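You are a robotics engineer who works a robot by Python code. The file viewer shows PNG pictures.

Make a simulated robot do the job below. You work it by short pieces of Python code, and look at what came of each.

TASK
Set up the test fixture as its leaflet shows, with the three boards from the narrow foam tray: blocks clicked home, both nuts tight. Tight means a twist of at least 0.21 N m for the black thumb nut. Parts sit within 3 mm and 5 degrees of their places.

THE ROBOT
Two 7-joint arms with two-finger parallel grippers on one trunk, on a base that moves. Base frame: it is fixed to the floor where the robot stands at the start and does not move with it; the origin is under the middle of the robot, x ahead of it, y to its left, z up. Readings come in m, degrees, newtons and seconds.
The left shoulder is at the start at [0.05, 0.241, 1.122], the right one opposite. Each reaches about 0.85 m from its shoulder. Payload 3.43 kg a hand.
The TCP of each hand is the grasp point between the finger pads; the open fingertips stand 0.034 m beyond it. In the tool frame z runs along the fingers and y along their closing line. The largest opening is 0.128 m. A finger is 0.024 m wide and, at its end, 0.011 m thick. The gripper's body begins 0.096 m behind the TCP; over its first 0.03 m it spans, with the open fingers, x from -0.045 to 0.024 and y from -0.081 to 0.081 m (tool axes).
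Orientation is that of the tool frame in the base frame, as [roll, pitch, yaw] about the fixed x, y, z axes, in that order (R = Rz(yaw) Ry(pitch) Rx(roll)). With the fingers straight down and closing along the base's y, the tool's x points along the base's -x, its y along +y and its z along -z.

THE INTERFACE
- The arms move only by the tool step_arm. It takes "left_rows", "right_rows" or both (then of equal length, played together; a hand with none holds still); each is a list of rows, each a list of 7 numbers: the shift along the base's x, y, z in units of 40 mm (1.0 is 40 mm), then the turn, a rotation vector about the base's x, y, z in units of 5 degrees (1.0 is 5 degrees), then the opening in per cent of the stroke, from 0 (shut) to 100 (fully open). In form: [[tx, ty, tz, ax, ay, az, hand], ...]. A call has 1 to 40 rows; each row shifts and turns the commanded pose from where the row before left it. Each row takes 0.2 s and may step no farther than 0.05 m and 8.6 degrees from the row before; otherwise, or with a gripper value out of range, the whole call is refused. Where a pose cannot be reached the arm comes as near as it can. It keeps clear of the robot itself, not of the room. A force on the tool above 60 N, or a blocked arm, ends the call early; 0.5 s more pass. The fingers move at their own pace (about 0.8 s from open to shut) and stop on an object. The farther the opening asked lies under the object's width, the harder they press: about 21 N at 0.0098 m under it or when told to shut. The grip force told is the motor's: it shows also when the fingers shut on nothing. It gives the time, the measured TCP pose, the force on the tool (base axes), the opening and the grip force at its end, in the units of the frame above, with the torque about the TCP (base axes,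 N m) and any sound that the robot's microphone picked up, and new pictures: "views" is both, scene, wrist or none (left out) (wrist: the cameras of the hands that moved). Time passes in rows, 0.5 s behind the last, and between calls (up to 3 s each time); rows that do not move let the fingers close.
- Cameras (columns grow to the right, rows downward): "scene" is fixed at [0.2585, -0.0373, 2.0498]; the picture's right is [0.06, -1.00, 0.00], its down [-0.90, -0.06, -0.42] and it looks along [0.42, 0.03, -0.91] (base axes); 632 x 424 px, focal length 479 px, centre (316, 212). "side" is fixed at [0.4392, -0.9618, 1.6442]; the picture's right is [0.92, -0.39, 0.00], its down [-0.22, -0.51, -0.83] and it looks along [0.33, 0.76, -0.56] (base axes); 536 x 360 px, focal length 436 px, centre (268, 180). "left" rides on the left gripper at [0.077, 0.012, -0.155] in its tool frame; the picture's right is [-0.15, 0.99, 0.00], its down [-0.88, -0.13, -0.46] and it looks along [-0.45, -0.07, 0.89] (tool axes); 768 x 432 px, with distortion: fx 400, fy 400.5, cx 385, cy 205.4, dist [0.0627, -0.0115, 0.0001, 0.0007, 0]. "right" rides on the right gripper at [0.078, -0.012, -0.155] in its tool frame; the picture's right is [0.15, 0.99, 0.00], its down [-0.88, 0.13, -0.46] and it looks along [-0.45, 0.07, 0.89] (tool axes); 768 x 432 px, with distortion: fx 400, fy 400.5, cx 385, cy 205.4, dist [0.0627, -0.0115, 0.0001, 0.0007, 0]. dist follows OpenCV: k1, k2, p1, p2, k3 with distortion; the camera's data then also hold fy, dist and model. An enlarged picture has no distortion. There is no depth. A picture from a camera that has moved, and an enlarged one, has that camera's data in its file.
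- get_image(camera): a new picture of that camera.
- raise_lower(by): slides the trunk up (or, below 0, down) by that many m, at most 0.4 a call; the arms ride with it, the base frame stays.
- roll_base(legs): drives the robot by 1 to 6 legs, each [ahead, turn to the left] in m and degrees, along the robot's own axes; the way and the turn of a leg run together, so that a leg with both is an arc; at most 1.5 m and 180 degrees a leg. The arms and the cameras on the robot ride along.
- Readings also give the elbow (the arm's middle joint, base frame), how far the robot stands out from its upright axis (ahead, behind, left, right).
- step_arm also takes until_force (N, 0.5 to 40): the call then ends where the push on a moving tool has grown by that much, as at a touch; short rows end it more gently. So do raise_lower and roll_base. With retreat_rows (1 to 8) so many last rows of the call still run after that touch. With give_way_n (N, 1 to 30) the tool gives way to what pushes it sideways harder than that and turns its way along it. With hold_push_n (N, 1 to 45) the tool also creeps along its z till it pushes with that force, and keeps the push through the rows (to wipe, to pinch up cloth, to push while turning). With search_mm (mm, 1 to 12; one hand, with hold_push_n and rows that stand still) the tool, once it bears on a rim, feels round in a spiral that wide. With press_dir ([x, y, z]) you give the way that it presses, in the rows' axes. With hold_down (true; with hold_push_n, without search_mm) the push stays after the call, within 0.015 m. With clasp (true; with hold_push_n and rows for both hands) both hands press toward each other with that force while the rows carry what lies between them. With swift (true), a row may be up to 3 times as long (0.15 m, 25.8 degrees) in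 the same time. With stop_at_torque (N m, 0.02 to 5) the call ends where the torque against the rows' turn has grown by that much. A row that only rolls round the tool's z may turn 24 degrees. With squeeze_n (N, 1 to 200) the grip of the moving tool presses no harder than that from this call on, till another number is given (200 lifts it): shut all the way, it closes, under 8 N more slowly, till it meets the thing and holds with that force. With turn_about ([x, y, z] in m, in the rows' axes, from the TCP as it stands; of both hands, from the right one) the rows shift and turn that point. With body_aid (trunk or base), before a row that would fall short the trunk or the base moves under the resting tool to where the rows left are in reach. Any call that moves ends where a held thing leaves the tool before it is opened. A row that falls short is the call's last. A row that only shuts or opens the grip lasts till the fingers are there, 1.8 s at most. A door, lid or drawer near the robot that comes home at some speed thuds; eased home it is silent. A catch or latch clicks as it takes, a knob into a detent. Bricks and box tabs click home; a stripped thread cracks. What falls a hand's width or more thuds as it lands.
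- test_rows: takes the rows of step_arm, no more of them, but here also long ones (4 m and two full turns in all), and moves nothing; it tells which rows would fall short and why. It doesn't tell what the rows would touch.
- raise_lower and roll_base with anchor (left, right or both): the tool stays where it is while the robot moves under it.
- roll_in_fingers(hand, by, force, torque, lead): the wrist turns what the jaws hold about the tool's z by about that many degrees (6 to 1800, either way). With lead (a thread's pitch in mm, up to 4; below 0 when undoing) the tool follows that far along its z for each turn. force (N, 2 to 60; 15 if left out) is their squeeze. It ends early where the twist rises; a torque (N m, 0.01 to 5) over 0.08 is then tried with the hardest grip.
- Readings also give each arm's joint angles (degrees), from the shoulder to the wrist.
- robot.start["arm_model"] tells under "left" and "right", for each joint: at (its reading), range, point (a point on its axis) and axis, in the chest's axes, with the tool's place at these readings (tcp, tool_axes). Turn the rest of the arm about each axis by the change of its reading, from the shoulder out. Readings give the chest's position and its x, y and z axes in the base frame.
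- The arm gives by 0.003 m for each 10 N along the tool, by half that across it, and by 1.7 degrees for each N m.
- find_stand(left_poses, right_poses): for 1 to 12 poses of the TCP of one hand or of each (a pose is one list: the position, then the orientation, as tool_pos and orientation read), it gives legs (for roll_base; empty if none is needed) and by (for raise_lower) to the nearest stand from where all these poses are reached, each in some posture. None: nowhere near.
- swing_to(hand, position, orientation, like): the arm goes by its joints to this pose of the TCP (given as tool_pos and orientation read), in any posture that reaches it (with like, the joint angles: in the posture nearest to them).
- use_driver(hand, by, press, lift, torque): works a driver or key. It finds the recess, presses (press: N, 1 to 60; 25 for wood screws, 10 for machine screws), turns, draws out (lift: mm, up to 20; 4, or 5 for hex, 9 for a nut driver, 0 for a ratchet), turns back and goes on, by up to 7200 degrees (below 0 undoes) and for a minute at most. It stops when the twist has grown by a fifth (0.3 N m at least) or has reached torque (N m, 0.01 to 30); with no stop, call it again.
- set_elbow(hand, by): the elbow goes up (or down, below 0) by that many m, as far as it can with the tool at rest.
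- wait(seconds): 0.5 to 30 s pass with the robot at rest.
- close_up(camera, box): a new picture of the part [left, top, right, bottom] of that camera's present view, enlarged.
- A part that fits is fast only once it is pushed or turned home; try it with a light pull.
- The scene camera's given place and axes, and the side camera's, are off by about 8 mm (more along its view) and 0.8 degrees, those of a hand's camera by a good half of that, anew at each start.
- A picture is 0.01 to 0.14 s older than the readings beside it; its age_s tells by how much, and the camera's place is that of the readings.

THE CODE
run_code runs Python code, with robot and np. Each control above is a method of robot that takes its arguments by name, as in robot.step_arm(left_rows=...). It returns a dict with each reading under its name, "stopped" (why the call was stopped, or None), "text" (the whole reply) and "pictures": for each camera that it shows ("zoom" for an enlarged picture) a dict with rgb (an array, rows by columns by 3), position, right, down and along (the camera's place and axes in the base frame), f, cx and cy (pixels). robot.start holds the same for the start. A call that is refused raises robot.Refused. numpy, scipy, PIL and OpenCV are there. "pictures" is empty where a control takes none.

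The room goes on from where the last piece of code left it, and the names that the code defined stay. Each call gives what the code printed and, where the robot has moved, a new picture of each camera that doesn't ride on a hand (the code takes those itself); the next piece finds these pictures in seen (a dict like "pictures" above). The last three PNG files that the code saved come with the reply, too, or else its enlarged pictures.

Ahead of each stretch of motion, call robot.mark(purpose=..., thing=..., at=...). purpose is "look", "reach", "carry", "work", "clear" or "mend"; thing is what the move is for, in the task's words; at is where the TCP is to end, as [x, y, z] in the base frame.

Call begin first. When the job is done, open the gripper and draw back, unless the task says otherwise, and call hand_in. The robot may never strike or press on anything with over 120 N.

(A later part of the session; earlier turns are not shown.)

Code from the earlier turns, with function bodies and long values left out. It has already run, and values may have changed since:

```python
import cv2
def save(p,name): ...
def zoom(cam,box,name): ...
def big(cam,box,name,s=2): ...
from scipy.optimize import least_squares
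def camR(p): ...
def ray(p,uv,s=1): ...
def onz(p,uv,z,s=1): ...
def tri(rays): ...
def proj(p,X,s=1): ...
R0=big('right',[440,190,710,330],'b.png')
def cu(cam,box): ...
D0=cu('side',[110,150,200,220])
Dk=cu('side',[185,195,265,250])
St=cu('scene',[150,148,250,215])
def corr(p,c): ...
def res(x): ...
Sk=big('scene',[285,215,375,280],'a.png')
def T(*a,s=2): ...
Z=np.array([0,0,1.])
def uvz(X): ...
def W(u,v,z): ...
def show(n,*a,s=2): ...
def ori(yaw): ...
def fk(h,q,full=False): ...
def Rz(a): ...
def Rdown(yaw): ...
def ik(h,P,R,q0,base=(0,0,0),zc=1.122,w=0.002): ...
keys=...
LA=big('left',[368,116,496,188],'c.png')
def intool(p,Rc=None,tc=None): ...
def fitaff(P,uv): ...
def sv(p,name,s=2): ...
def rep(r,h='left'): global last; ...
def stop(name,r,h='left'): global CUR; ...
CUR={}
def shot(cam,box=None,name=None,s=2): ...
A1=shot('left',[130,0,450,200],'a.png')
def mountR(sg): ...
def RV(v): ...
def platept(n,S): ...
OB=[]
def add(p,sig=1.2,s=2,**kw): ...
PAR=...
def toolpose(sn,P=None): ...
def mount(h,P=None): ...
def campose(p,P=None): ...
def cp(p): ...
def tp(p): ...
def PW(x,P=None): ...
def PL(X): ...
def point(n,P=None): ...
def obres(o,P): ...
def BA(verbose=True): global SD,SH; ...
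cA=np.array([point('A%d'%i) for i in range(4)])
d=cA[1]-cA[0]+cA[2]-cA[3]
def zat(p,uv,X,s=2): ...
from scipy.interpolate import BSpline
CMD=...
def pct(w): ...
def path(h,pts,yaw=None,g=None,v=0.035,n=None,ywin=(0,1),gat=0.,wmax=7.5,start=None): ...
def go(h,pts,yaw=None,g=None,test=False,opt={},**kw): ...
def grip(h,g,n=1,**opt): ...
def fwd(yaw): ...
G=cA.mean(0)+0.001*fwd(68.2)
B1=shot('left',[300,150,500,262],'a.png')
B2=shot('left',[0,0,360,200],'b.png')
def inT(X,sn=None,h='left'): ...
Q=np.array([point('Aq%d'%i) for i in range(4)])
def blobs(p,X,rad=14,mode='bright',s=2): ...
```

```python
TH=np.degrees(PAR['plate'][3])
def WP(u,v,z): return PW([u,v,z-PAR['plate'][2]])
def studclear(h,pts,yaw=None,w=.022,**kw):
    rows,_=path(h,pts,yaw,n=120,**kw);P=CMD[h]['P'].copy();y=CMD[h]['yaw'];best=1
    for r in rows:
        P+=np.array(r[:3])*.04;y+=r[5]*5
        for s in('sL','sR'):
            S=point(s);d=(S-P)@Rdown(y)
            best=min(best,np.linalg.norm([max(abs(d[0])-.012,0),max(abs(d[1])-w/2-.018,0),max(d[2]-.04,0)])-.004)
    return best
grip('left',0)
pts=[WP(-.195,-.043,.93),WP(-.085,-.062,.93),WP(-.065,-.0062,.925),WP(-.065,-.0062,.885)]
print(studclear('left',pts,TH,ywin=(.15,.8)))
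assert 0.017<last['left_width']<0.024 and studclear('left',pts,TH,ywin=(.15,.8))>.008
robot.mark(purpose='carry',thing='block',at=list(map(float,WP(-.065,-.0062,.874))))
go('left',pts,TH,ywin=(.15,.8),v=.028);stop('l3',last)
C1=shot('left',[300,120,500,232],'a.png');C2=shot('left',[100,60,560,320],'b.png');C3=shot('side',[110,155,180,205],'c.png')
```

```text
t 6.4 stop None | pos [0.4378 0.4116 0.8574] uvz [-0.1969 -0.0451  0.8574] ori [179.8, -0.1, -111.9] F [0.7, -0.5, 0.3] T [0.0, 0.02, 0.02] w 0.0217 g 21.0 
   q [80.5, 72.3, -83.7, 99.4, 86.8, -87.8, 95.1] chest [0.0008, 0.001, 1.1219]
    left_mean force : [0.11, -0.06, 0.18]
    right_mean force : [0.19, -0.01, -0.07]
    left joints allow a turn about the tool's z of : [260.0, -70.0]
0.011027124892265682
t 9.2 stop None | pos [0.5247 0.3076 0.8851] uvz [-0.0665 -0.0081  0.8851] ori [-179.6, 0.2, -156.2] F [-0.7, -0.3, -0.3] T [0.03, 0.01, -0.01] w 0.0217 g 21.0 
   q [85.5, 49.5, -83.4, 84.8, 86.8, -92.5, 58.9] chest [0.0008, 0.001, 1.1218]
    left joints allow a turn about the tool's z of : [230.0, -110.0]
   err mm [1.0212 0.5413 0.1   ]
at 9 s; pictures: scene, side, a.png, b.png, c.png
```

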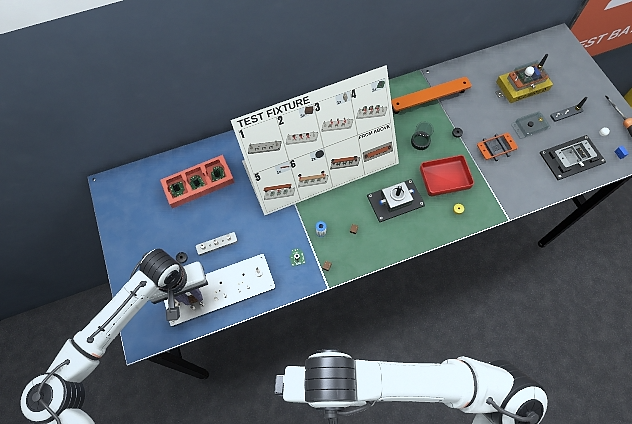

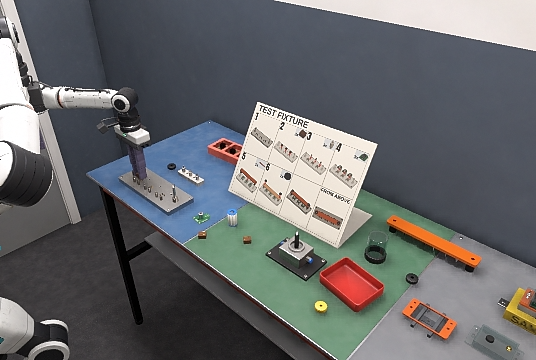

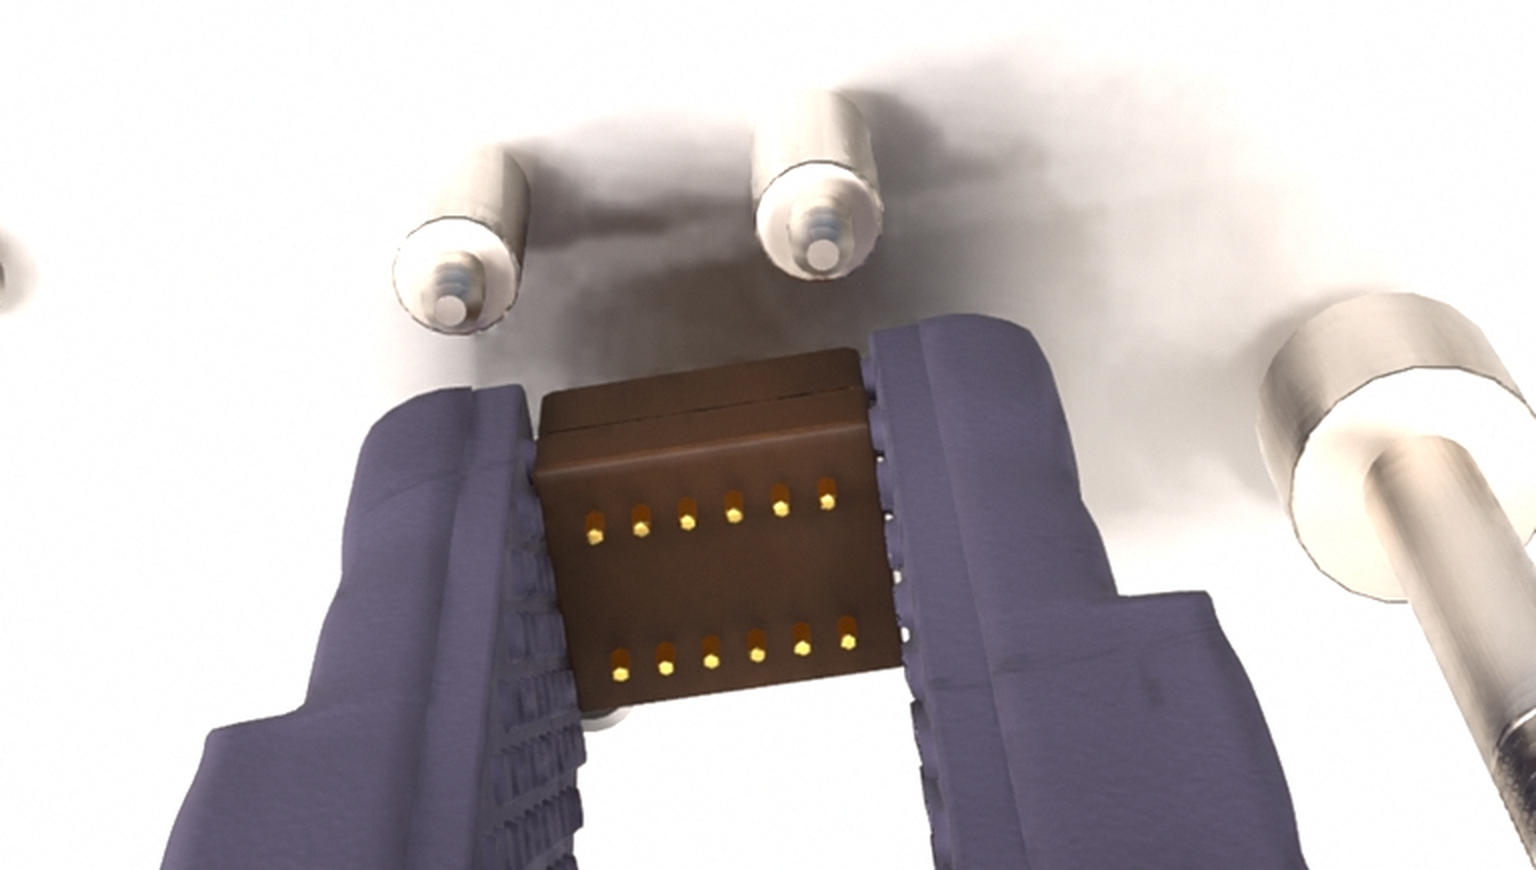

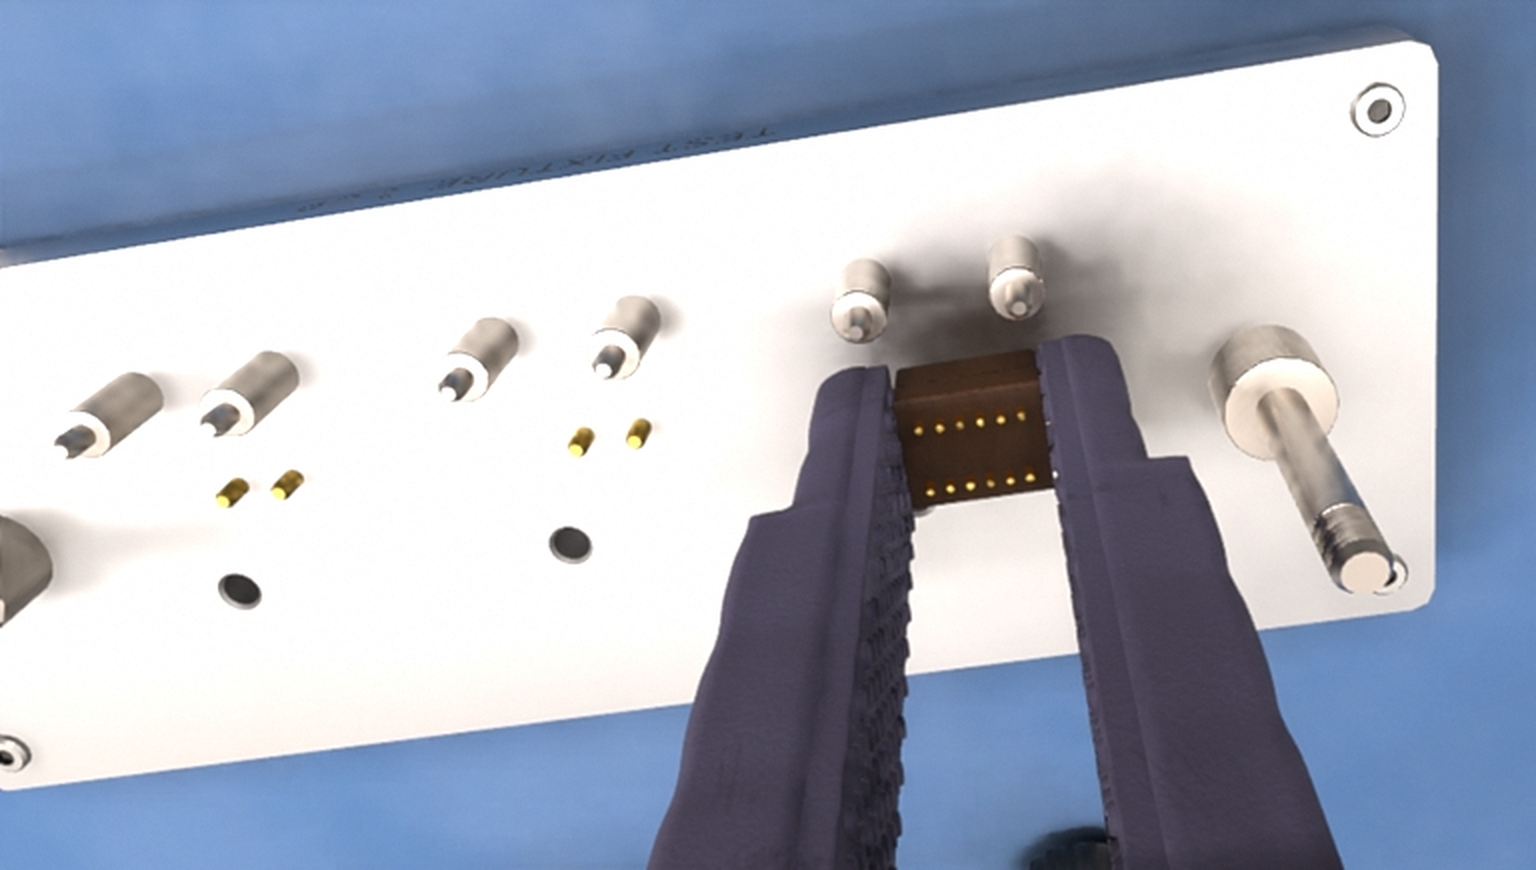

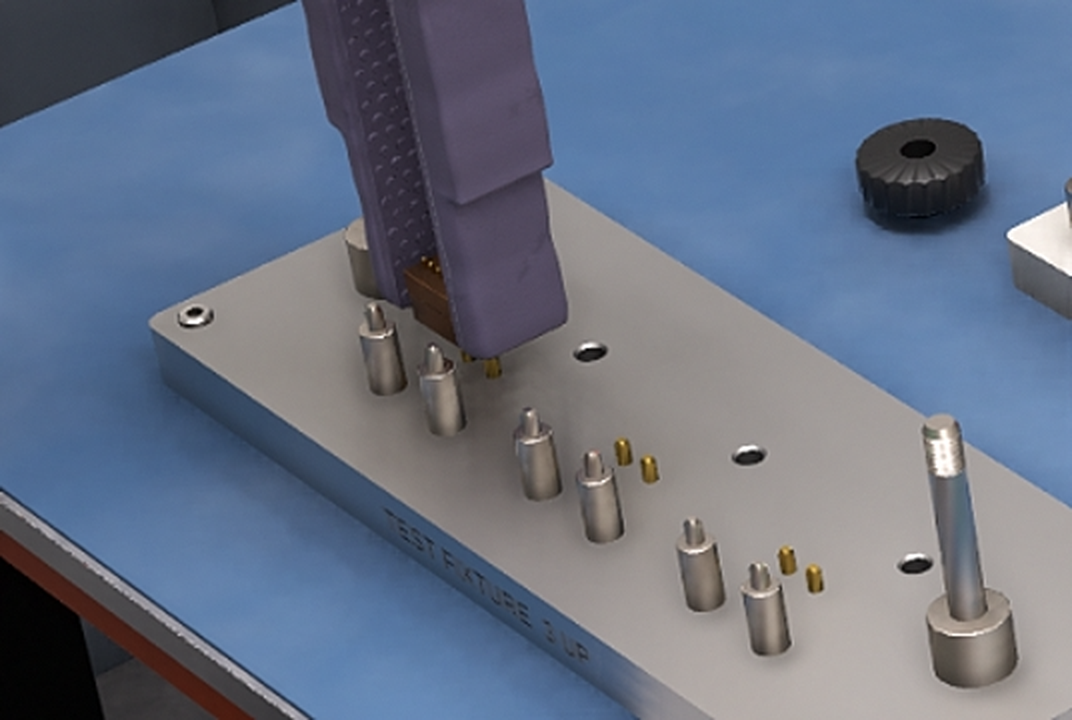

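```python
add(C1,sig=2,p1b=(450,311),p1a=(822,255));add(C1,sig=4,f_pm=(523,383),f_pp=(869,331))
add(C2,p2a=(603,371),p2b=(448,394),p3a=(209,430),p3b=(61,452),g2a=(635,440),g2b=(576,449),g3a=(279,492),g3b=(224,500),h2=(570,545),h3=(239,591),sL=(1365,571),FL=(1379,111))
BA()
GRID=np.array([[x,y] for x in(.005,-.005) for y in np.arange(-.0075,.008,.003)])
def pogo(p,c4,rad=18):
    Hm=cv2.getPerspectiveTransform(GRID[[0,5,11,6]].astype(np.float32),np.array(c4,np.float32))
    return blobs(p,cv2.perspectiveTransform(GRID[None].astype(np.float32),Hm)[0],rad)
def heldblock(p,c4,z0):
    uv=pogo(p,c4);q=tp(p)
    def f(x): return np.r_[(proj(q,x[:3]+np.c_[GRID,np.zeros(12)]@RV(x[3:]).T,2)-uv).ravel()/.6,(x[2]-z0)/.0004,x[3:5]/.02]
    s=least_squares(f,[0,0,z0,0,0,0],x_scale=.001);x=s.x
    print('in tool',x[:3]*1e3,np.degrees(x[3:]),'rms',np.sqrt(np.mean(s.fun[:24]**2))*.6)
    t,R=toolpose(p['stop']);b=t+R@(x[:3]+RV(x[3:])@[0,0,.0155]);Rb=R@RV(x[3:]);yw=np.degrees(np.arctan2(-Rb[0,1],Rb[1,1]))
    print('bottom in plate',PL(b)*1e3,'yaw err',yw-np.degrees(PAR['plate'][3]),'tilt',Rb[:,2],'tool',PL(t)*1e3,R[:,2],'cmd',PL(CMD[p['cam']]['P'])*1e3)
    return b,yw
b,yw=heldblock(C1,[(595,535),(827,501),(848,641),(621,673)],.0232)
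```

```text
chi2 159.9 n 328 bad []
left [ 9.2897 -2.2824 -1.7157] [ 0.1941 -0.1676  0.5772] sd [0.4523 0.3198 0.747 ] [0.0735 0.0783 0.0763]
right [-5.0315  5.9742 -0.162 ] [ 0.3101  0.0718 -0.0134] sd [0.5489 0.4106 0.7403] [0.0965 0.1116 0.0716]
plate [0.5562 0.2506 0.835 ] 24.046752055658875 [0.0004 0.0004 0.0009 0.0014]
{'pitch': np.float64(62.0), 'su': np.float64(112.04), 'sh': np.float64(62.45), 'cu': np.float64(131.01), 'cv': np.float64(40.92), 'ch': np.float64(1.51), 'hu': np.float64(10.4), 'hv': np.float64(13.35), 'pu': np.float64(12.02), 'pv': np.float64(-25.88), 'ph': np.float64(21.55), 'gu': np.float64(-3.02), 'gd': np.float64(4.99), 'gv': np.float64(-6.98), 'gh': np.float64(5.54)} [0.0118 0.0007 0.0341 0.    ]
in tool [ 0.084  -0.103  22.8028] [ 0.0421 -1.8737 -0.1865] rms 0.2950435526322196
bottom in plate [-64.5154  -5.8315  11.9047] yaw err 0.028872403844513173 tilt [ 0.0368  0.0085 -0.9993] tool [-64.8786  -6.4205  50.1954] [ 0.0066 -0.0042 -1.    ] cmd [-64.8538  -6.6757  49.9597]
at 9 s; pictures: none, as the robot has not moved
```

```python
heldblock(B1,[(599,292),(831,259),(852,397),(624,430)],.0232)
print(B1['f'],B1['cx'],B1['cy'],C1['f'],C1['cx'],C1['cy'])
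for p,c4 in((B1,[(599,292),(831,259),(852,397),(624,430)]),(C1,[(595,535),(827,501),(848,641),(621,673)])):
    X=np.array([onz(tp(p),uv,.023,2) for uv in pogo(p,c4)])*1e3;print(X[:6].mean(0),X[6:].mean(0),np.polyfit(range(6),X[:6,1],1),np.polyfit(range(6),X[6:,1],1))
print([onz(tp(p),uv,.034,2)*1e3 for p,uv in((B1,(418,167)),(B1,(974,85)),(C1,(523,383)),(C1,(869,331)))])
```

```text
in tool [ 0.6975  0.2203 23.2937] [ 0.1634 -0.6203 -0.1629] rms 0.1916774399754647
bottom in plate [-195.1283  -43.0297  -16.7868] yaw err 44.220105805568366 tilt [ 0.0043  0.0087 -1.    ] tool [-195.3442  -42.4389   22.0049] [-0.0023 -0.0003 -1.    ] cmd [-64.8538  -6.6757  49.9597]
1542.9 326.9 215.1 1542.9 326.9 330.2
[ 5.8548  0.225  23.    ] [-4.1824  0.2458 23.    ] [ 2.9888 -7.247 ] [ 2.9982 -7.2497]
[ 5.0711 -0.1213 23.    ] [-5.1031 -0.1065 23.    ] [ 3.0031 -7.6291] [ 3.0114 -7.6349]
[array([ 11.8356, -18.6498,  34.    ]), array([11.8441, 18.5438, 34.    ]), array([ 11.7469, -11.5644,  34.    ]), array([11.8206, 11.594 , 34.    ])]
at 9 s; pictures: none, as the robot has not moved
```

```python
TH=np.degrees(PAR['plate'][3]);U=PW([1,0,0])-PW([0,0,0]);V=PW([0,1,0])-PW([0,0,0]);O=PW([0,0,0])*[1,1,0]
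def steps(h,ds,dyaw=None,g=None,**opt):
    g=CMD[h]['g'] if g is None else g
    rows=[[*map(float,np.array(d)/.04),0.,0.,(dyaw[i]/5 if dyaw is not None and i<len(dyaw) else 0.),g] for i,d in enumerate(ds)]
    r=robot.step_arm(**{h+'_rows':rows},**opt);rep(r,h)
    CMD[h]['P']=CMD[h]['P']+np.sum(ds,0);CMD[h]['g']=g
    if dyaw is not None: CMD[h]['yaw']+=sum(dyaw)
    if r['stopped'] or 'hold_push_n' in opt: CMD[h]['P'][2]=r[h+'_tool_pos'][2]
    print('   err mm',(np.array(r[h+'_tool_pos'])-CMD[h]['P'])*1e3)
    return r
d=-.0005*U-.0008*V
steps('left',[d*.6-.002*Z,d*.4-.002*Z]+[-.0015*Z]*7,until_force=6);stop('l4',last)
C1=shot('left',[300,120,500,232],'a.png');C3=shot('side',[120,168,165,198],'c.png')
```

```text
t 11.2 stop None | pos [0.5232 0.3077 0.8729] uvz [-0.0656 -0.0069  0.8729] ori [179.9, 0.2, -156.0] F [3.0, 0.5, 4.7] T [0.02, -0.11, -0.05] w 0.0217 g 20.8 
   q [84.3, 49.3, -83.8, 84.8, 85.9, -91.5, 59.2] chest [0.0008, 0.0009, 1.1218]
    left joints allow a turn about the tool's z of : [230.0, -110.0]
   err mm [0.4555 0.5106 2.4   ]
at 11 s; pictures: scene, side, a.png, c.png
```

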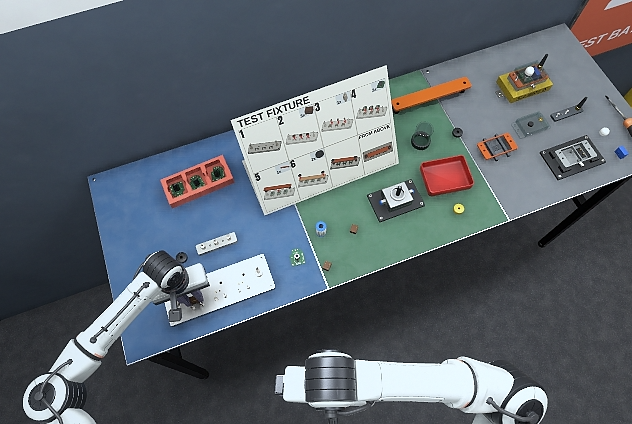

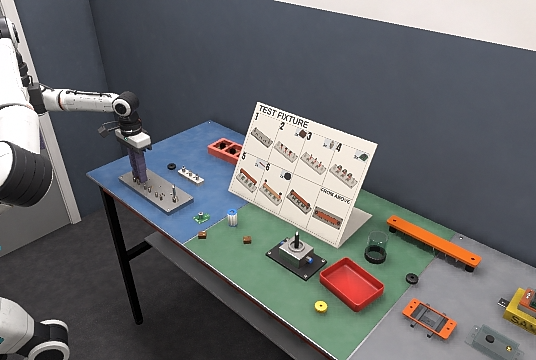

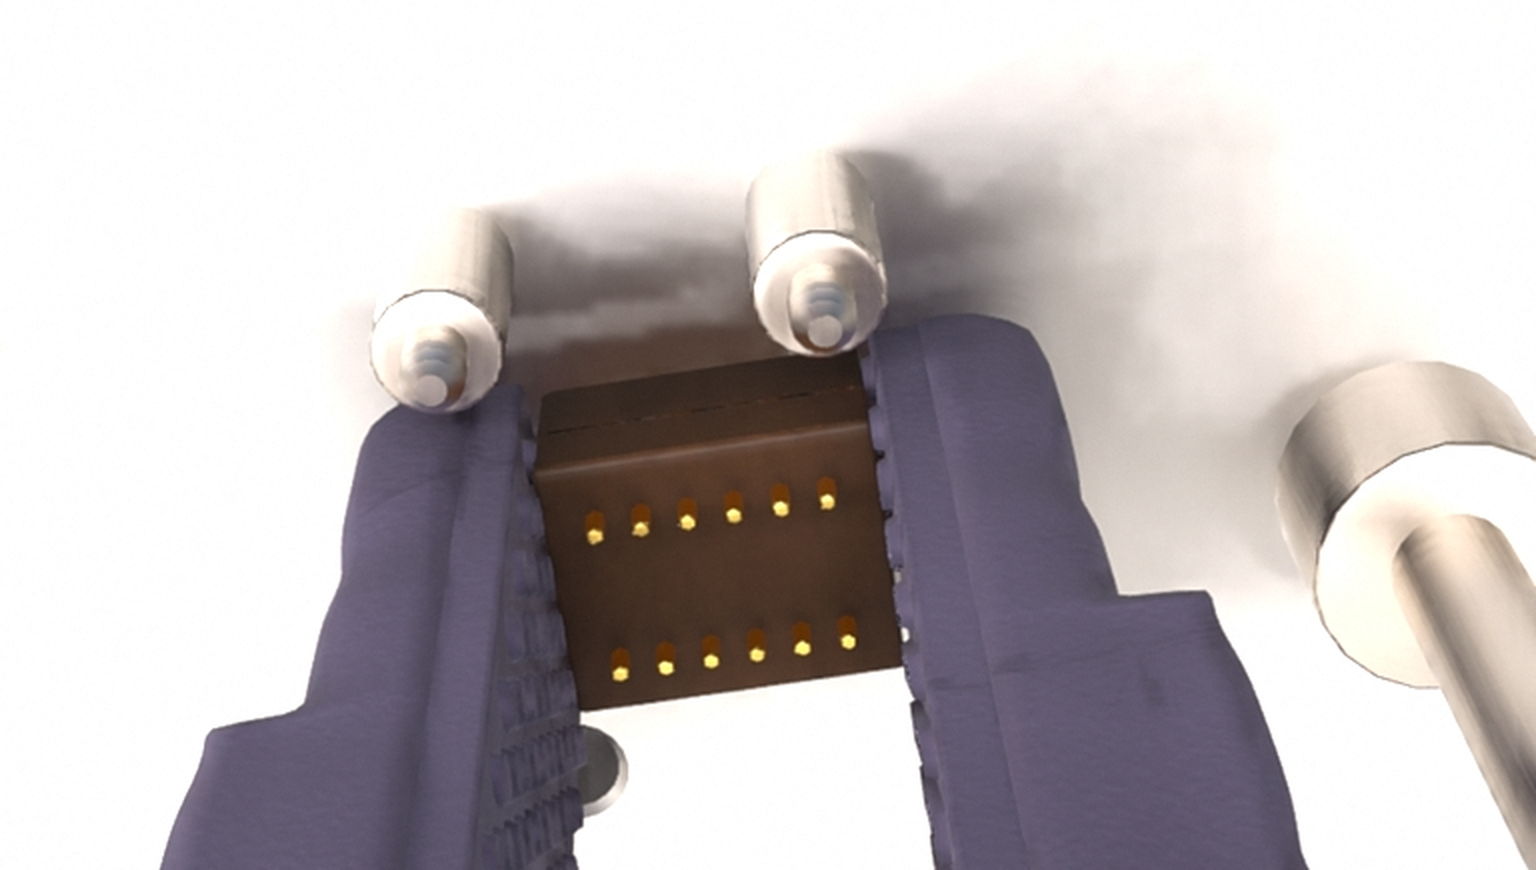

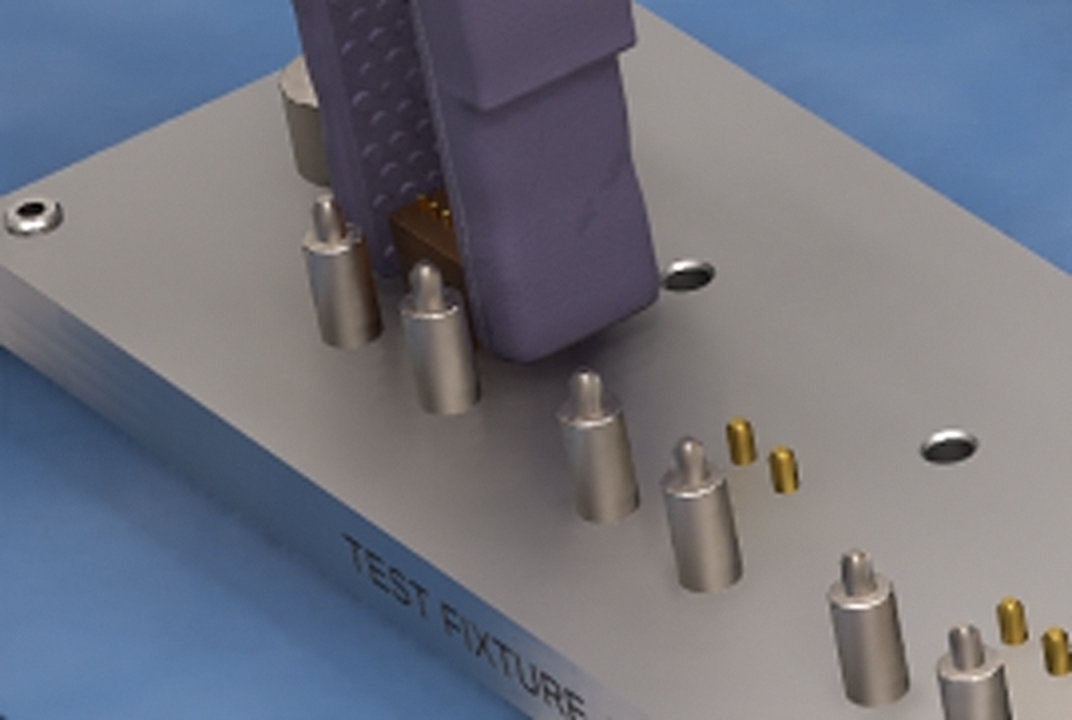

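```python
robot.mark(purpose='work',thing='block',at=list(map(float,WP(-.065,-.007,.872))))
r=steps('left',[-.001*Z]*6,until_force=18);stop('l5',last);print(r['text'])
C1=shot('left',[300,120,500,232],'a.png')
```

```text
t 12.8 stop None | pos [0.523  0.3073 0.8724] uvz [-0.0654 -0.0072  0.8724] ori [-180.0, 0.3, -156.0] F [0.6, 1.6, 14.7] T [-0.02, 0.0, -0.07] w 0.0217 g 20.9 
   q [84.0, 49.3, -83.6, 84.5, 85.8, -91.3, 58.9] chest [-0.0006, 0.0004, 1.1221]
    left joints allow a turn about the tool's z of : [230.0, -110.0]
    heard : snap
   err mm [0.2555 0.1106 7.9   ]
t: 12.8
left_tool_pos: [0.523, 0.3073, 0.8724]
left_orientation: [-180.0, 0.3, -156.0]
left_force: [0.6, 1.6, 14.7]
left_ft_torque: [-0.02, 0.0, -0.07]
left_width: 0.0217
left_grasp_force: 20.9
left_joint angles: [84.0, 49.3, -83.6, 84.5, 85.8, -91.3, 58.9]
left_elbow: [0.2665, 0.4624, 1.098]
right_tool_pos: [0.3001, -0.0455, 1.189]
right_orientation: [179.9, 0.2, -179.9]
right_force: [-0.4, 0.1, 1.4]
right_ft_torque: [0.04, 0.0, 0.0]
right_width: 0.1282
right_grasp_force: 0.0
right_joint angles: [121.4, 16.7, -66.7, 95.6, -53.1, 115.1, -86.1]
right_elbow: [0.3043, -0.3119, 1.2864]
left joints allow a turn about the tool's z of: [230.0, -110.0]
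trunk travel left (down, up): [-0.293, 0.108]
robot x, y, heading: [-0.0013, -0.0005, -0.1]
stands out: [0.571, 0.28, 0.527, 0.377]
chest position: [-0.0006, 0.0004, 1.1221]
chest axes: [[1.0, 0.0, 0.0012], [0.0, 1.0, 0.0005], [-0.0012, -0.0005, 1.0]]
heard: snap
at 13 s; pictures: scene, side, a.png
```

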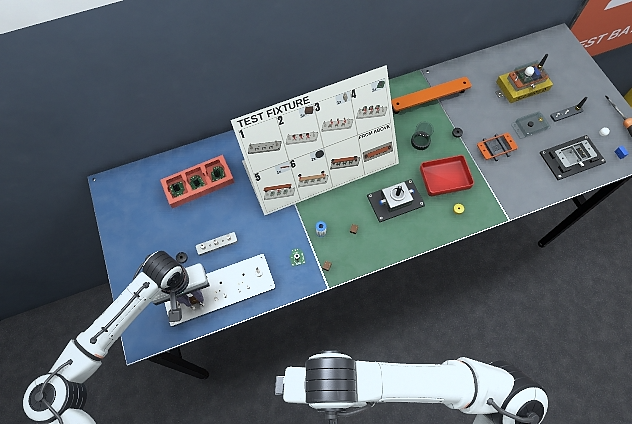

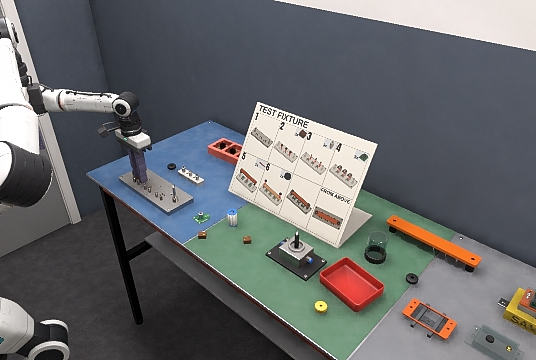

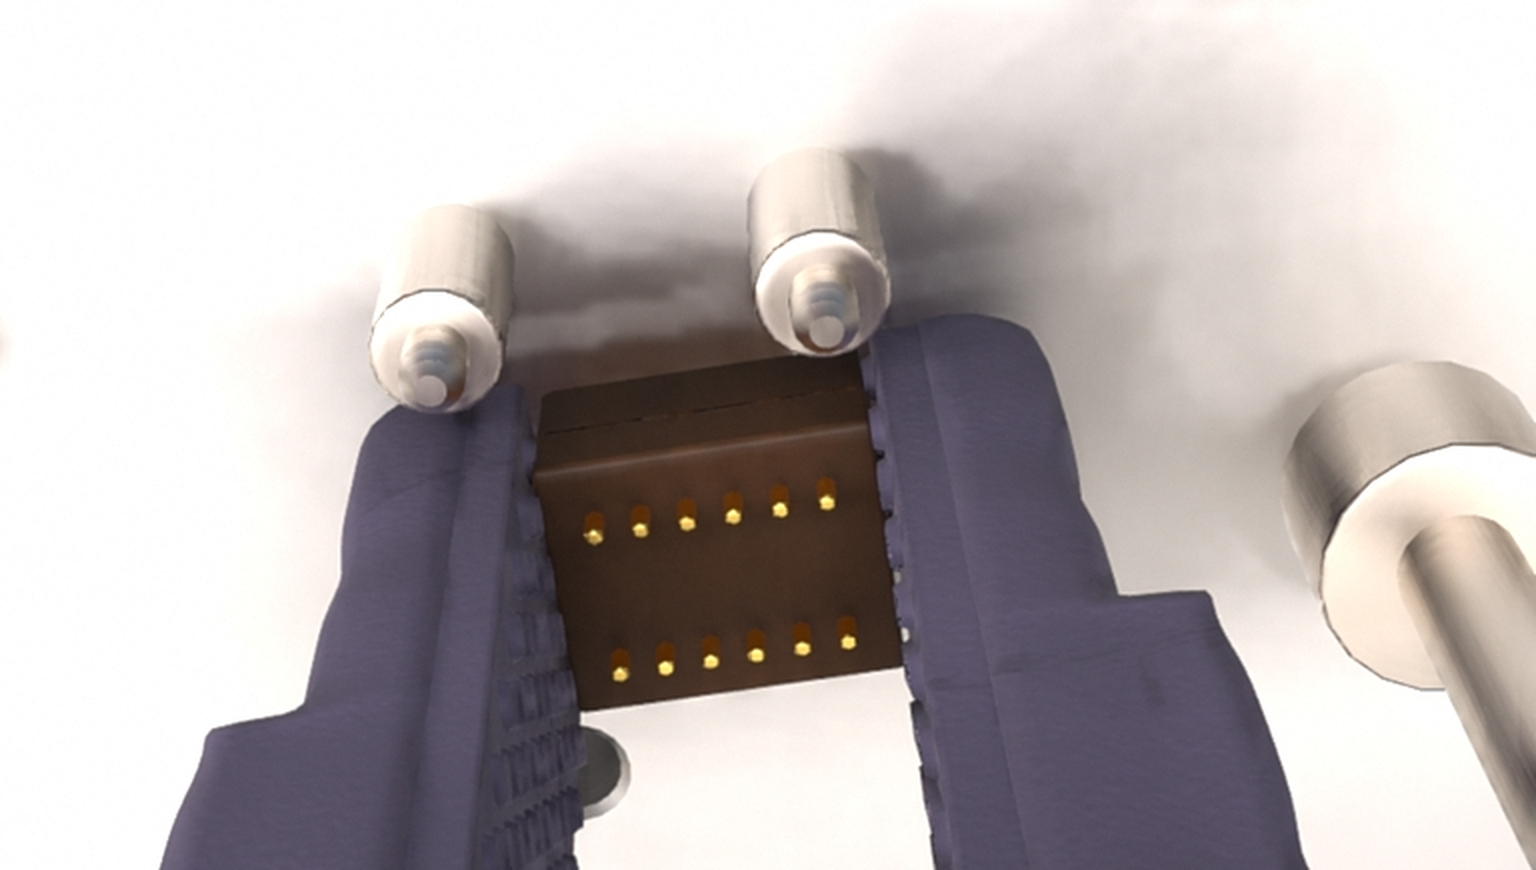

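```python
r=steps('left',[.003*Z,.004*Z,.0022*Z,.0012*Z,0*Z,0*Z]);stop('l6',last)
C1=shot('left',[300,120,500,232],'a.png')
for base in [(0.25,0,0),(0.269,-0.065,0),(0.26,-0.025,-10),(0.25,-0.011,-5),(0.316,-0.068,10)]:
  for zc in (1.122,1.21):
    print(base,zc,uvz(np.array([base[0],base[1],0])),'Lsh',uvz(np.array([base[0],base[1],0])+Rz(base[2])@np.array([.05,.241,0])))
    for k,(P,y) in {**keys,'st1':(W(-.06,-.005,.89),TH)}.items():
        if k in('A','pin','b3hi'):continue
        q2,e2=ik('left',P,Rdown(y),np.array([70,50,-70,80,90,-90,60]),base,zc);print('  ',k,q2.round(),round(e2,3))
```

```text
t 14.1 stop None | pos [0.5231 0.3073 0.8724] uvz [-0.0653 -0.0071  0.8724] ori [179.9, 0.1, -156.0] F [4.1, -1.0, -6.2] T [-0.02, -0.17, -0.04] w 0.0217 g 21.2 
   q [84.1, 49.3, -83.5, 84.8, 85.8, -91.6, 59.1] chest [-0.0002, 0.0009, 1.1215]
    left_mean force : [3.81, -0.41, -4.46]
    right_mean force : [-0.04, -0.12, -0.52]
    left joints allow a turn about the tool's z of : [230.0, -110.0]
   err mm [ 0.3555  0.1106 -2.5   ]
(0.25, 0, 0) 1.122 [ 0.104  -0.3817  0.    ] Lsh [-0.0957 -0.2379  0.    ]
   fix [ 72.  68. -74. 137.  85. -94.  92.] 0.0
   fixhi [  90.   82.  -74.  139.  102. -100.   82.] 0.0
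   B [ 85.   9. -90.  97.  85. -90. 157.] 0.0
   C [ 86. -11. -90.  53.  86. -89. 138.] 0.0
   b1 [ 81.  41. -73.  50.  78. -94.  32.] 0.0
   b3 [ 81.  21. -64.  33.  66. -95.  34.] 0.0
   st1 [ 71.  84. -70. 142.  90. -93.  82.] 0.0
(0.25, 0, 0) 1.21 [ 0.104  -0.3817  0.    ] Lsh [-0.0957 -0.2379  0.    ]
   fix [ 57.  66. -78. 133.  68. -86.  91.] 0.0
   fixhi [ 63.  83. -67. 140.  84. -90.  81.] 0.0
   B [ 77.   8. -97.  93.  76. -82. 155.] 0.0
   C [ 79. -13. -97.  47.  85. -79. 136.] 0.0
   b1 [ 75.  39. -80.  45.  82. -82.  30.] 0.0
   b3 [ 77.  17. -78.  24.  77. -83.  31.] 0.0
   st1 [ 56.  82. -75. 139.  72. -81.  82.] 0.0
(0.269, -0.065, 0) 1.122 [ 0.1711 -0.3909  0.    ] Lsh [-0.0286 -0.247   0.    ]
   fix [ 64.  84. -67. 139.  86. -90.  78.] 0.0
   fixhi [  86.   97.  -71.  137.  102. -100.   66.] 0.0
   B [ 83.  21. -88. 110.  83. -92. 158.] 0.0
   C [ 87.   4. -91.  74.  88. -88. 145.] 0.0
   b1 [ 78.  46. -66.  47.  73. -96.  23.] 0.0
   b3 [ 84.  31. -78.  40.  80. -92.  32.] 0.0
   st1 [ 73. 100. -73. 141.  92. -88.  65.] 0.0
(0.269, -0.065, 0) 1.21 [ 0.1711 -0.3909  0.    ] Lsh [-0.0286 -0.247   0.    ]
   fix [ 55.  81. -77. 135.  70. -78.  79.] 0.0
   fixhi [ 60.  99. -68. 139.  87. -82.  65.] 0.0
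   B [ 76.  21. -96. 106.  74. -83. 157.] 0.0
   C [ 78.   2. -95.  70.  81. -81. 143.] 0.0
   b1 [ 72.  43. -72.  42.  77. -84.  21.] 0.0
   b3 [ 77.  28. -81.  33.  81. -82.  29.] 0.0
   st1 [ 48.  97. -71. 138.  76. -71.  68.] 0.0
(0.26, -0.025, -10) 1.122 [ 0.1309 -0.3828  0.    ] Lsh [-0.0408 -0.2064  0.    ]
   fix [ -1. 107. -10. 144.  93. -70.  86.] 0.008
   fixhi [ 41. 124. -37. 144. 113. -76.  63.] 0.005
   B [ 85.  26. -90. 113.  85. -89. 166.] 0.0
   C [ 86.  11. -90.  78.  87. -88. 151.] 0.0
   b1 [ 77.  64. -72.  66.  82. -93.  34.] 0.0
   b3 [ 77.  48. -68.  59.  76. -96.  43.] 0.0
   st1 [ 16. 131. -37. 144. 109. -51.  61.] 0.016
(0.26, -0.025, -10) 1.21 [ 0.1309 -0.3828  0.    ] Lsh [-0.0408 -0.2064  0.    ]
   fix [ 51.  89. -79. 142.  67. -74.  90.] 0.0
   fixhi [  8. 129. -37. 144. 100. -45.  67.] 0.01
   B [ 70.  26. -90. 109.  70. -88. 162.] 0.0
   C [ 78.   9. -94.  73.  80. -81. 149.] 0.0
   b1 [ 64.  61. -68.  62.  80. -83.  33.] 0.0
   b3 [ 71.  46. -74.  55.  78. -84.  42.] 0.0
   st1 [  91.  108. -115.  144.   71.  -77.   73.] 0.005
(0.25, -0.011, -5) 1.122 [ 0.1141 -0.3862  0.    ] Lsh [-0.0723 -0.2255  0.    ]
   fix [ 68.  79. -71. 141.  85. -92.  91.] 0.0
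   fixhi [  84.   93.  -67.  142.  103. -100.   79.] 0.0
   B [ 81.  17. -86. 104.  82. -94. 160.] 0.0
   C [ 86.  -0. -90.  65.  87. -89. 144.] 0.0
   b1 [ 77.  51. -69.  57.  77. -95.  33.] 0.0
   b3 [ 84.  35. -79.  46.  81. -92.  40.] 0.0
   st1 [ 18. 105. -23. 144.  96. -76.  77.] 0.004
(0.25, -0.011, -5) 1.21 [ 0.1141 -0.3862  0.    ] Lsh [-0.0723 -0.2255  0.    ]
   fix [ 55.  76. -78. 137.  68. -81.  91.] 0.0
   fixhi [ 62.  95. -70. 143.  86. -84.  78.] 0.0
   B [ 76.  16. -95. 100.  75. -83. 159.] 0.0
   C [ 79.  -2. -96.  60.  83. -80. 142.] 0.0
   b1 [ 69.  49. -70.  53.  77. -85.  31.] 0.0
   b3 [ 77.  32. -83.  41.  83. -82.  37.] 0.0
   st1 [ 51.  93. -74. 142.  72. -74.  81.] 0.0
(0.316, -0.068, 10) 1.122 [ 0.193  -0.3492  0.    ] Lsh [-0.0286 -0.2422  0.    ]
   fix [ 71.  74. -73. 140.  85. -93.  79.] 0.0
   fixhi [  88.   87.  -72.  138.  102. -101.   66.] 0.0
   B [ 84.  11. -90. 111.  84. -91. 159.] 0.0
   C [ 89.  -6. -94.  75.  90. -86. 146.] 0.0
   b1 [ 81.  38. -72.  50.  76. -95.  25.] 0.0
   b3 [ 81.  22. -68.  43.  71. -96.  32.] 0.0
   st1 [ 70.  90. -69. 141.  91. -91.  66.] 0.0
(0.316, -0.068, 10) 1.21 [ 0.193  -0.3492  0.    ] Lsh [-0.0286 -0.2422  0.    ]
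   fix [ 56.  72. -78. 136.  68. -83.  78.] 0.0
   fixhi [ 60.  88. -66. 140.  85. -87.  65.] 0.0
   B [ 74.  11. -97. 107.  72. -86. 157.] 0.0
   C [ 78.  -7. -98.  71.  81. -81. 144.] 0.0
   b1 [ 76.  36. -81.  45.  82. -82.  23.] 0.0
   b3 [ 77.  20. -81.  37.  80. -83.  31.] 0.0
   st1 [ 53.  87. -74. 139.  73. -78.  67.] 0.0
at 14 s; pictures: scene, side, a.png
```

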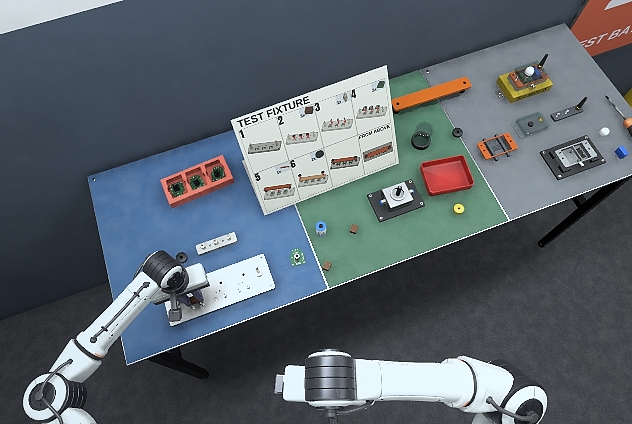

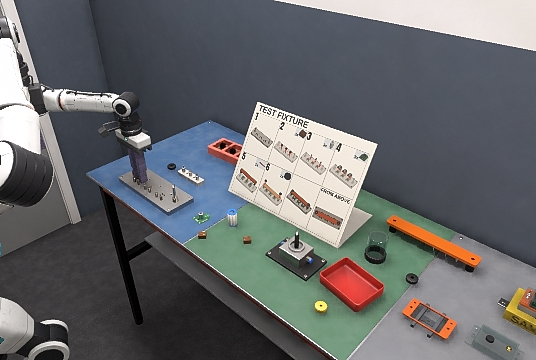

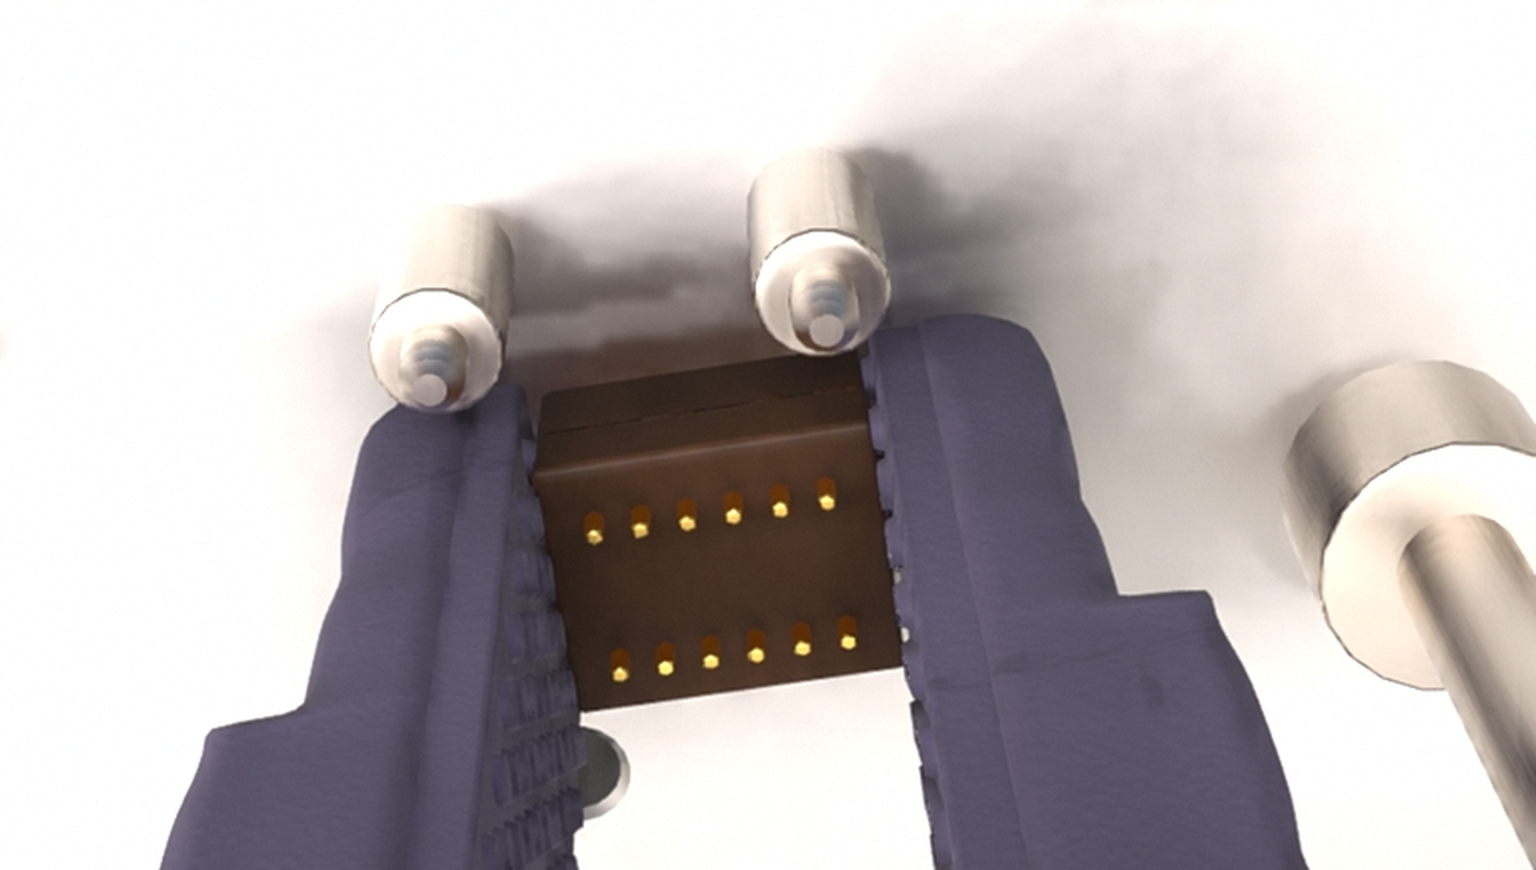

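```python
for n,a,b in [('B0',(577,593),(293,477)),('B1',(655,624),(293,529)),('B2',(612,720),(183,531)),('B3',(533,688),(190,478)),('C0',(922,117),(873,537)),('C1',(1003,141),(883,591)),('C2',(973,230),(776,598)),('C3',(890,205),(772,543)),('filt',(515,146),(629,219)),('s40',(199,532),(219,238))]:
    add(Sk,sig=2,**{n:a});add(Dk,sig=2,**{n:b})
BA(False)
cB=np.array([point('B%d'%i) for i in range(4)]);cC=np.array([point('C%d'%i) for i in range(4)])
def byaw(c): d=c[0]-c[3]+c[1]-c[2];return np.degrees(np.arctan2(d[0],-d[1]))
print(cB.mean(0),byaw(cB),cC.mean(0),byaw(cC),uvz(point('filt')),uvz(point('s40')))
for uv in [(324,480),(570,410),(843,300)]: print(uvz(onz(cp(St),uv,.853,2)))
def testseq(seq,d,rdelta=None):
    P=CMD['left']['P'].copy();y=CMD['left']['yaw'];rows=[]
    for X,yy in seq:
        X=X-np.array([d,0,0]);rows.append([*map(float,(X-P)/.04),0,0,(yy-y)/5,28]);P=X;y=yy
    kw=dict(left_rows=rows)
    if rdelta is not None: kw['right_rows']=[[*map(float,rdelta/.04),0,0,0,36]]+[[0,0,0,0,0,0,36]]*(len(rows)-1)
    print(d,robot.test_rows(**kw)['text'])
rd=np.array([.34,-.33,1.12])-CMD['right']['P']
for d in(.25,):
    up=CMD['left']['P']+[d,0,.07]
    testseq([(up,TH),(W(.288,-.041,.94),69),(W(.288,-.041,.857),69),(W(.288,-.041,.94),69),(W(0,-.007,.94),TH),(W(0,-.007,.865),TH),(W(0,-.007,.94),TH),(W(.396,.03,.94),74),(W(.396,.03,.857),74),(W(.396,.03,.94),74),(W(.06,0,.94),TH),(W(.06,0,.865),TH),(W(0,.125,.88),TH),(W(-.05,.013,.88),TH),(W(.09,.325,.93),TH-13),(W(.09,.325,.875),TH-13),(W(-.062,-.005,.93),TH),(W(-.062,-.005,.885),TH)],d,rd)
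```

```text
chi2 166.3 n 368 bad []
[ 0.6363 -0.0293  0.8321] 69.58123604948672 [ 0.7455 -0.0984  0.8322] 73.9453085439175 [0.3087 0.0573 0.8642] [0.2213 0.0103 0.8396]
[-0.0285  0.3223  0.853 ]
[0.0274 0.3195 0.853 ]
[0.0924 0.3243 0.853 ]
0.25 every row is in reach
at 14 s; pictures: scene, side
```

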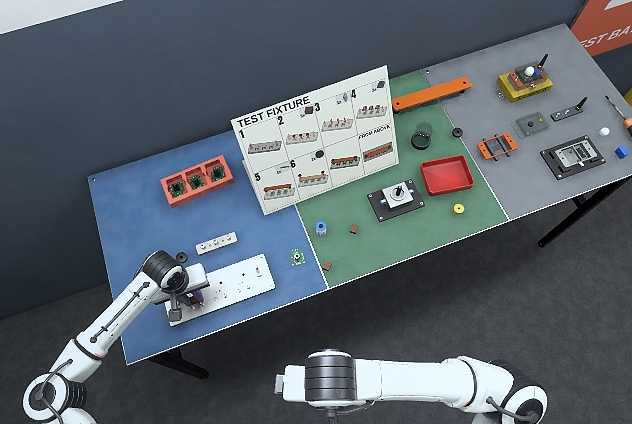

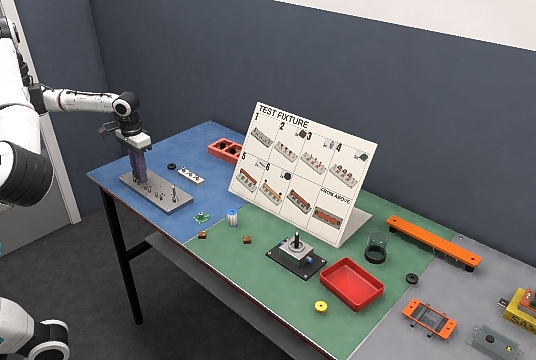

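```python
def go2(L,R,test=False,lead=0):
    rl,el=path('left',**L);rr,er=path('right',**R)
    n=max(len(rl),len(rr));rl+=[[0,0,0,0,0,0,el['g']]]*(n-len(rl));rr+=[[0,0,0,0,0,0,er['g']]]*(n-len(rr))
    t=robot.test_rows(left_rows=rl,right_rows=rr)['text']
    if test or 'every row is in reach' not in t: print(n,t);assert test;return
    r=robot.step_arm(left_rows=rl,right_rows=rr);CMD['left']=el;CMD['right']=er
    for h in('left','right'): rep(r,h);print('   err',(np.array(r[h+'_tool_pos'])-CMD[h]['P'])*1e3)
    assert not r['stopped']
    return r
def drive(legs,**kw):
    b0=last['robot x, y, heading'];r=robot.roll_base(legs=legs,**kw);b1=r['robot x, y, heading']
    for h in('left','right'):
        CMD[h]['P']=Rz(b1[2]-b0[2])@(CMD[h]['P']-[b0[0],b0[1],0])+[b1[0],b1[1],0];CMD[h]['yaw']+=b1[2]-b0[2]
        rep(r,h);print('   err',(np.array(r[h+'_tool_pos'])-CMD[h]['P'])*1e3)
    print('base',b1,uvz(np.array([b1[0],b1[1],0])),r['stands out']);return r
def mark(p,t,at): robot.mark(purpose=p,thing=t,at=[round(float(a),4) for a in at])
P0=CMD['left']['P'].copy()
mark('clear','block',P0+.06*Z)
steps('left',[-.002*Z,0*Z,0*Z],g=pct(.036))
HB=cB.mean(0)*[1,1,0]+[0,0,.93]
mark('reach','block',HB)
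go2(dict(pts=[P0+.085*Z,WP(.05,-.13,.95),HB-[.25,0,0]],yaw=69.6,ywin=(.2,1),v=.04),dict(pts=[np.array([.34,-.33,1.12])],g=pct(.046),v=.04))
r=drive([[.25,0]]);stop('l7',r)
E1=shot('left',None,'a.png');E2=shot('left',[320,100,480,190],'b.png');E3=shot('side',[120,168,165,198],'c.png')
```

```text
t 14.8 stop None | pos [0.5224 0.3068 0.8725] uvz [-0.0651 -0.0079  0.8725] ori [179.9, 0.1, -156.0] F [-0.1, 0.7, -0.2] T [-0.04, -0.03, -0.01] w 0.0365 g 0.1 
   q [84.0, 49.4, -83.4, 85.0, 85.8, -91.7, 59.1] chest [-0.0004, -0.0002, 1.1225]
    left_mean force : [0.88, -0.14, -0.27]
    right_mean force : [0.38, -0.46, -0.25]
    left joints allow a turn about the tool's z of : [230.0, -110.0]
   err mm [-0.3445 -0.3894 -0.4   ]
t 17.9 stop None | pos [ 0.3849 -0.0299  0.9303] uvz [ 0.1863 -0.2707  0.9303] ori [179.6, 0.1, -110.5] F [0.7, 0.1, -0.9] T [-0.05, -0.03, -0.02] w 0.0365 g 0.0 
   q [91.9, 8.4, -83.9, 96.8, 92.8, -96.4, 158.2] chest [-0.0003, -0.0001, 1.1225]
    left joints allow a turn about the tool's z of : [330.0, -10.0]
    right joints allow a turn about the tool's z of : [310.0, -40.0]
   err [-1.4489 -0.5757  0.3   ]
t 17.9 stop None | pos [ 0.3399 -0.3307  1.1209] uvz [ 0.4427 -0.4344  1.1209] ori [179.8, 0.2, -179.8] F [-0.1, 0.2, -0.9] T [-0.02, 0.02, -0.04] w 0.0458 g 0.1 
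   q [135.1, 67.1, -97.5, 109.9, -60.2, 115.3, -131.6] chest [-0.0003, -0.0001, 1.1225]
    left joints allow a turn about the tool's z of : [330.0, -10.0]
    right joints allow a turn about the tool's z of : [310.0, -40.0]
   err [-0.1 -0.7  0.9]
t 20.0 stop None | pos [ 0.637  -0.0276  0.9311] uvz [ 0.2869 -0.0396  0.9311] ori [179.6, 0.0, -110.5] F [0.1, -0.7, -0.8] T [0.0, 0.02, 0.01] w 0.0365 g 0.0 
   q [91.8, 8.5, -83.9, 96.9, 92.7, -96.4, 158.2] chest [0.2518, -0.0, 1.1217]
   err [-3.0471 -1.829   1.1   ]
t 20.0 stop None | pos [ 0.59   -0.33    1.1205] uvz [ 0.5439 -0.2057  1.1205] ori [179.8, 0.2, -179.8] F [-0.3, -0.5, 0.4] T [-0.03, 0.01, 0.05] w 0.0458 g 0.1 
   q [135.1, 67.1, -97.5, 109.9, -60.2, 115.2, -131.6] chest [0.2518, -0.0, 1.1217]
   err [-4.7481 -3.3934  0.5   ]
base [0.2523, 0.0017, 0.1] [ 0.1034 -0.3789  0.    ] [0.455, 0.28, 0.317, 0.583]
at 20 s; pictures: scene, side, a.png, b.png, c.png
```

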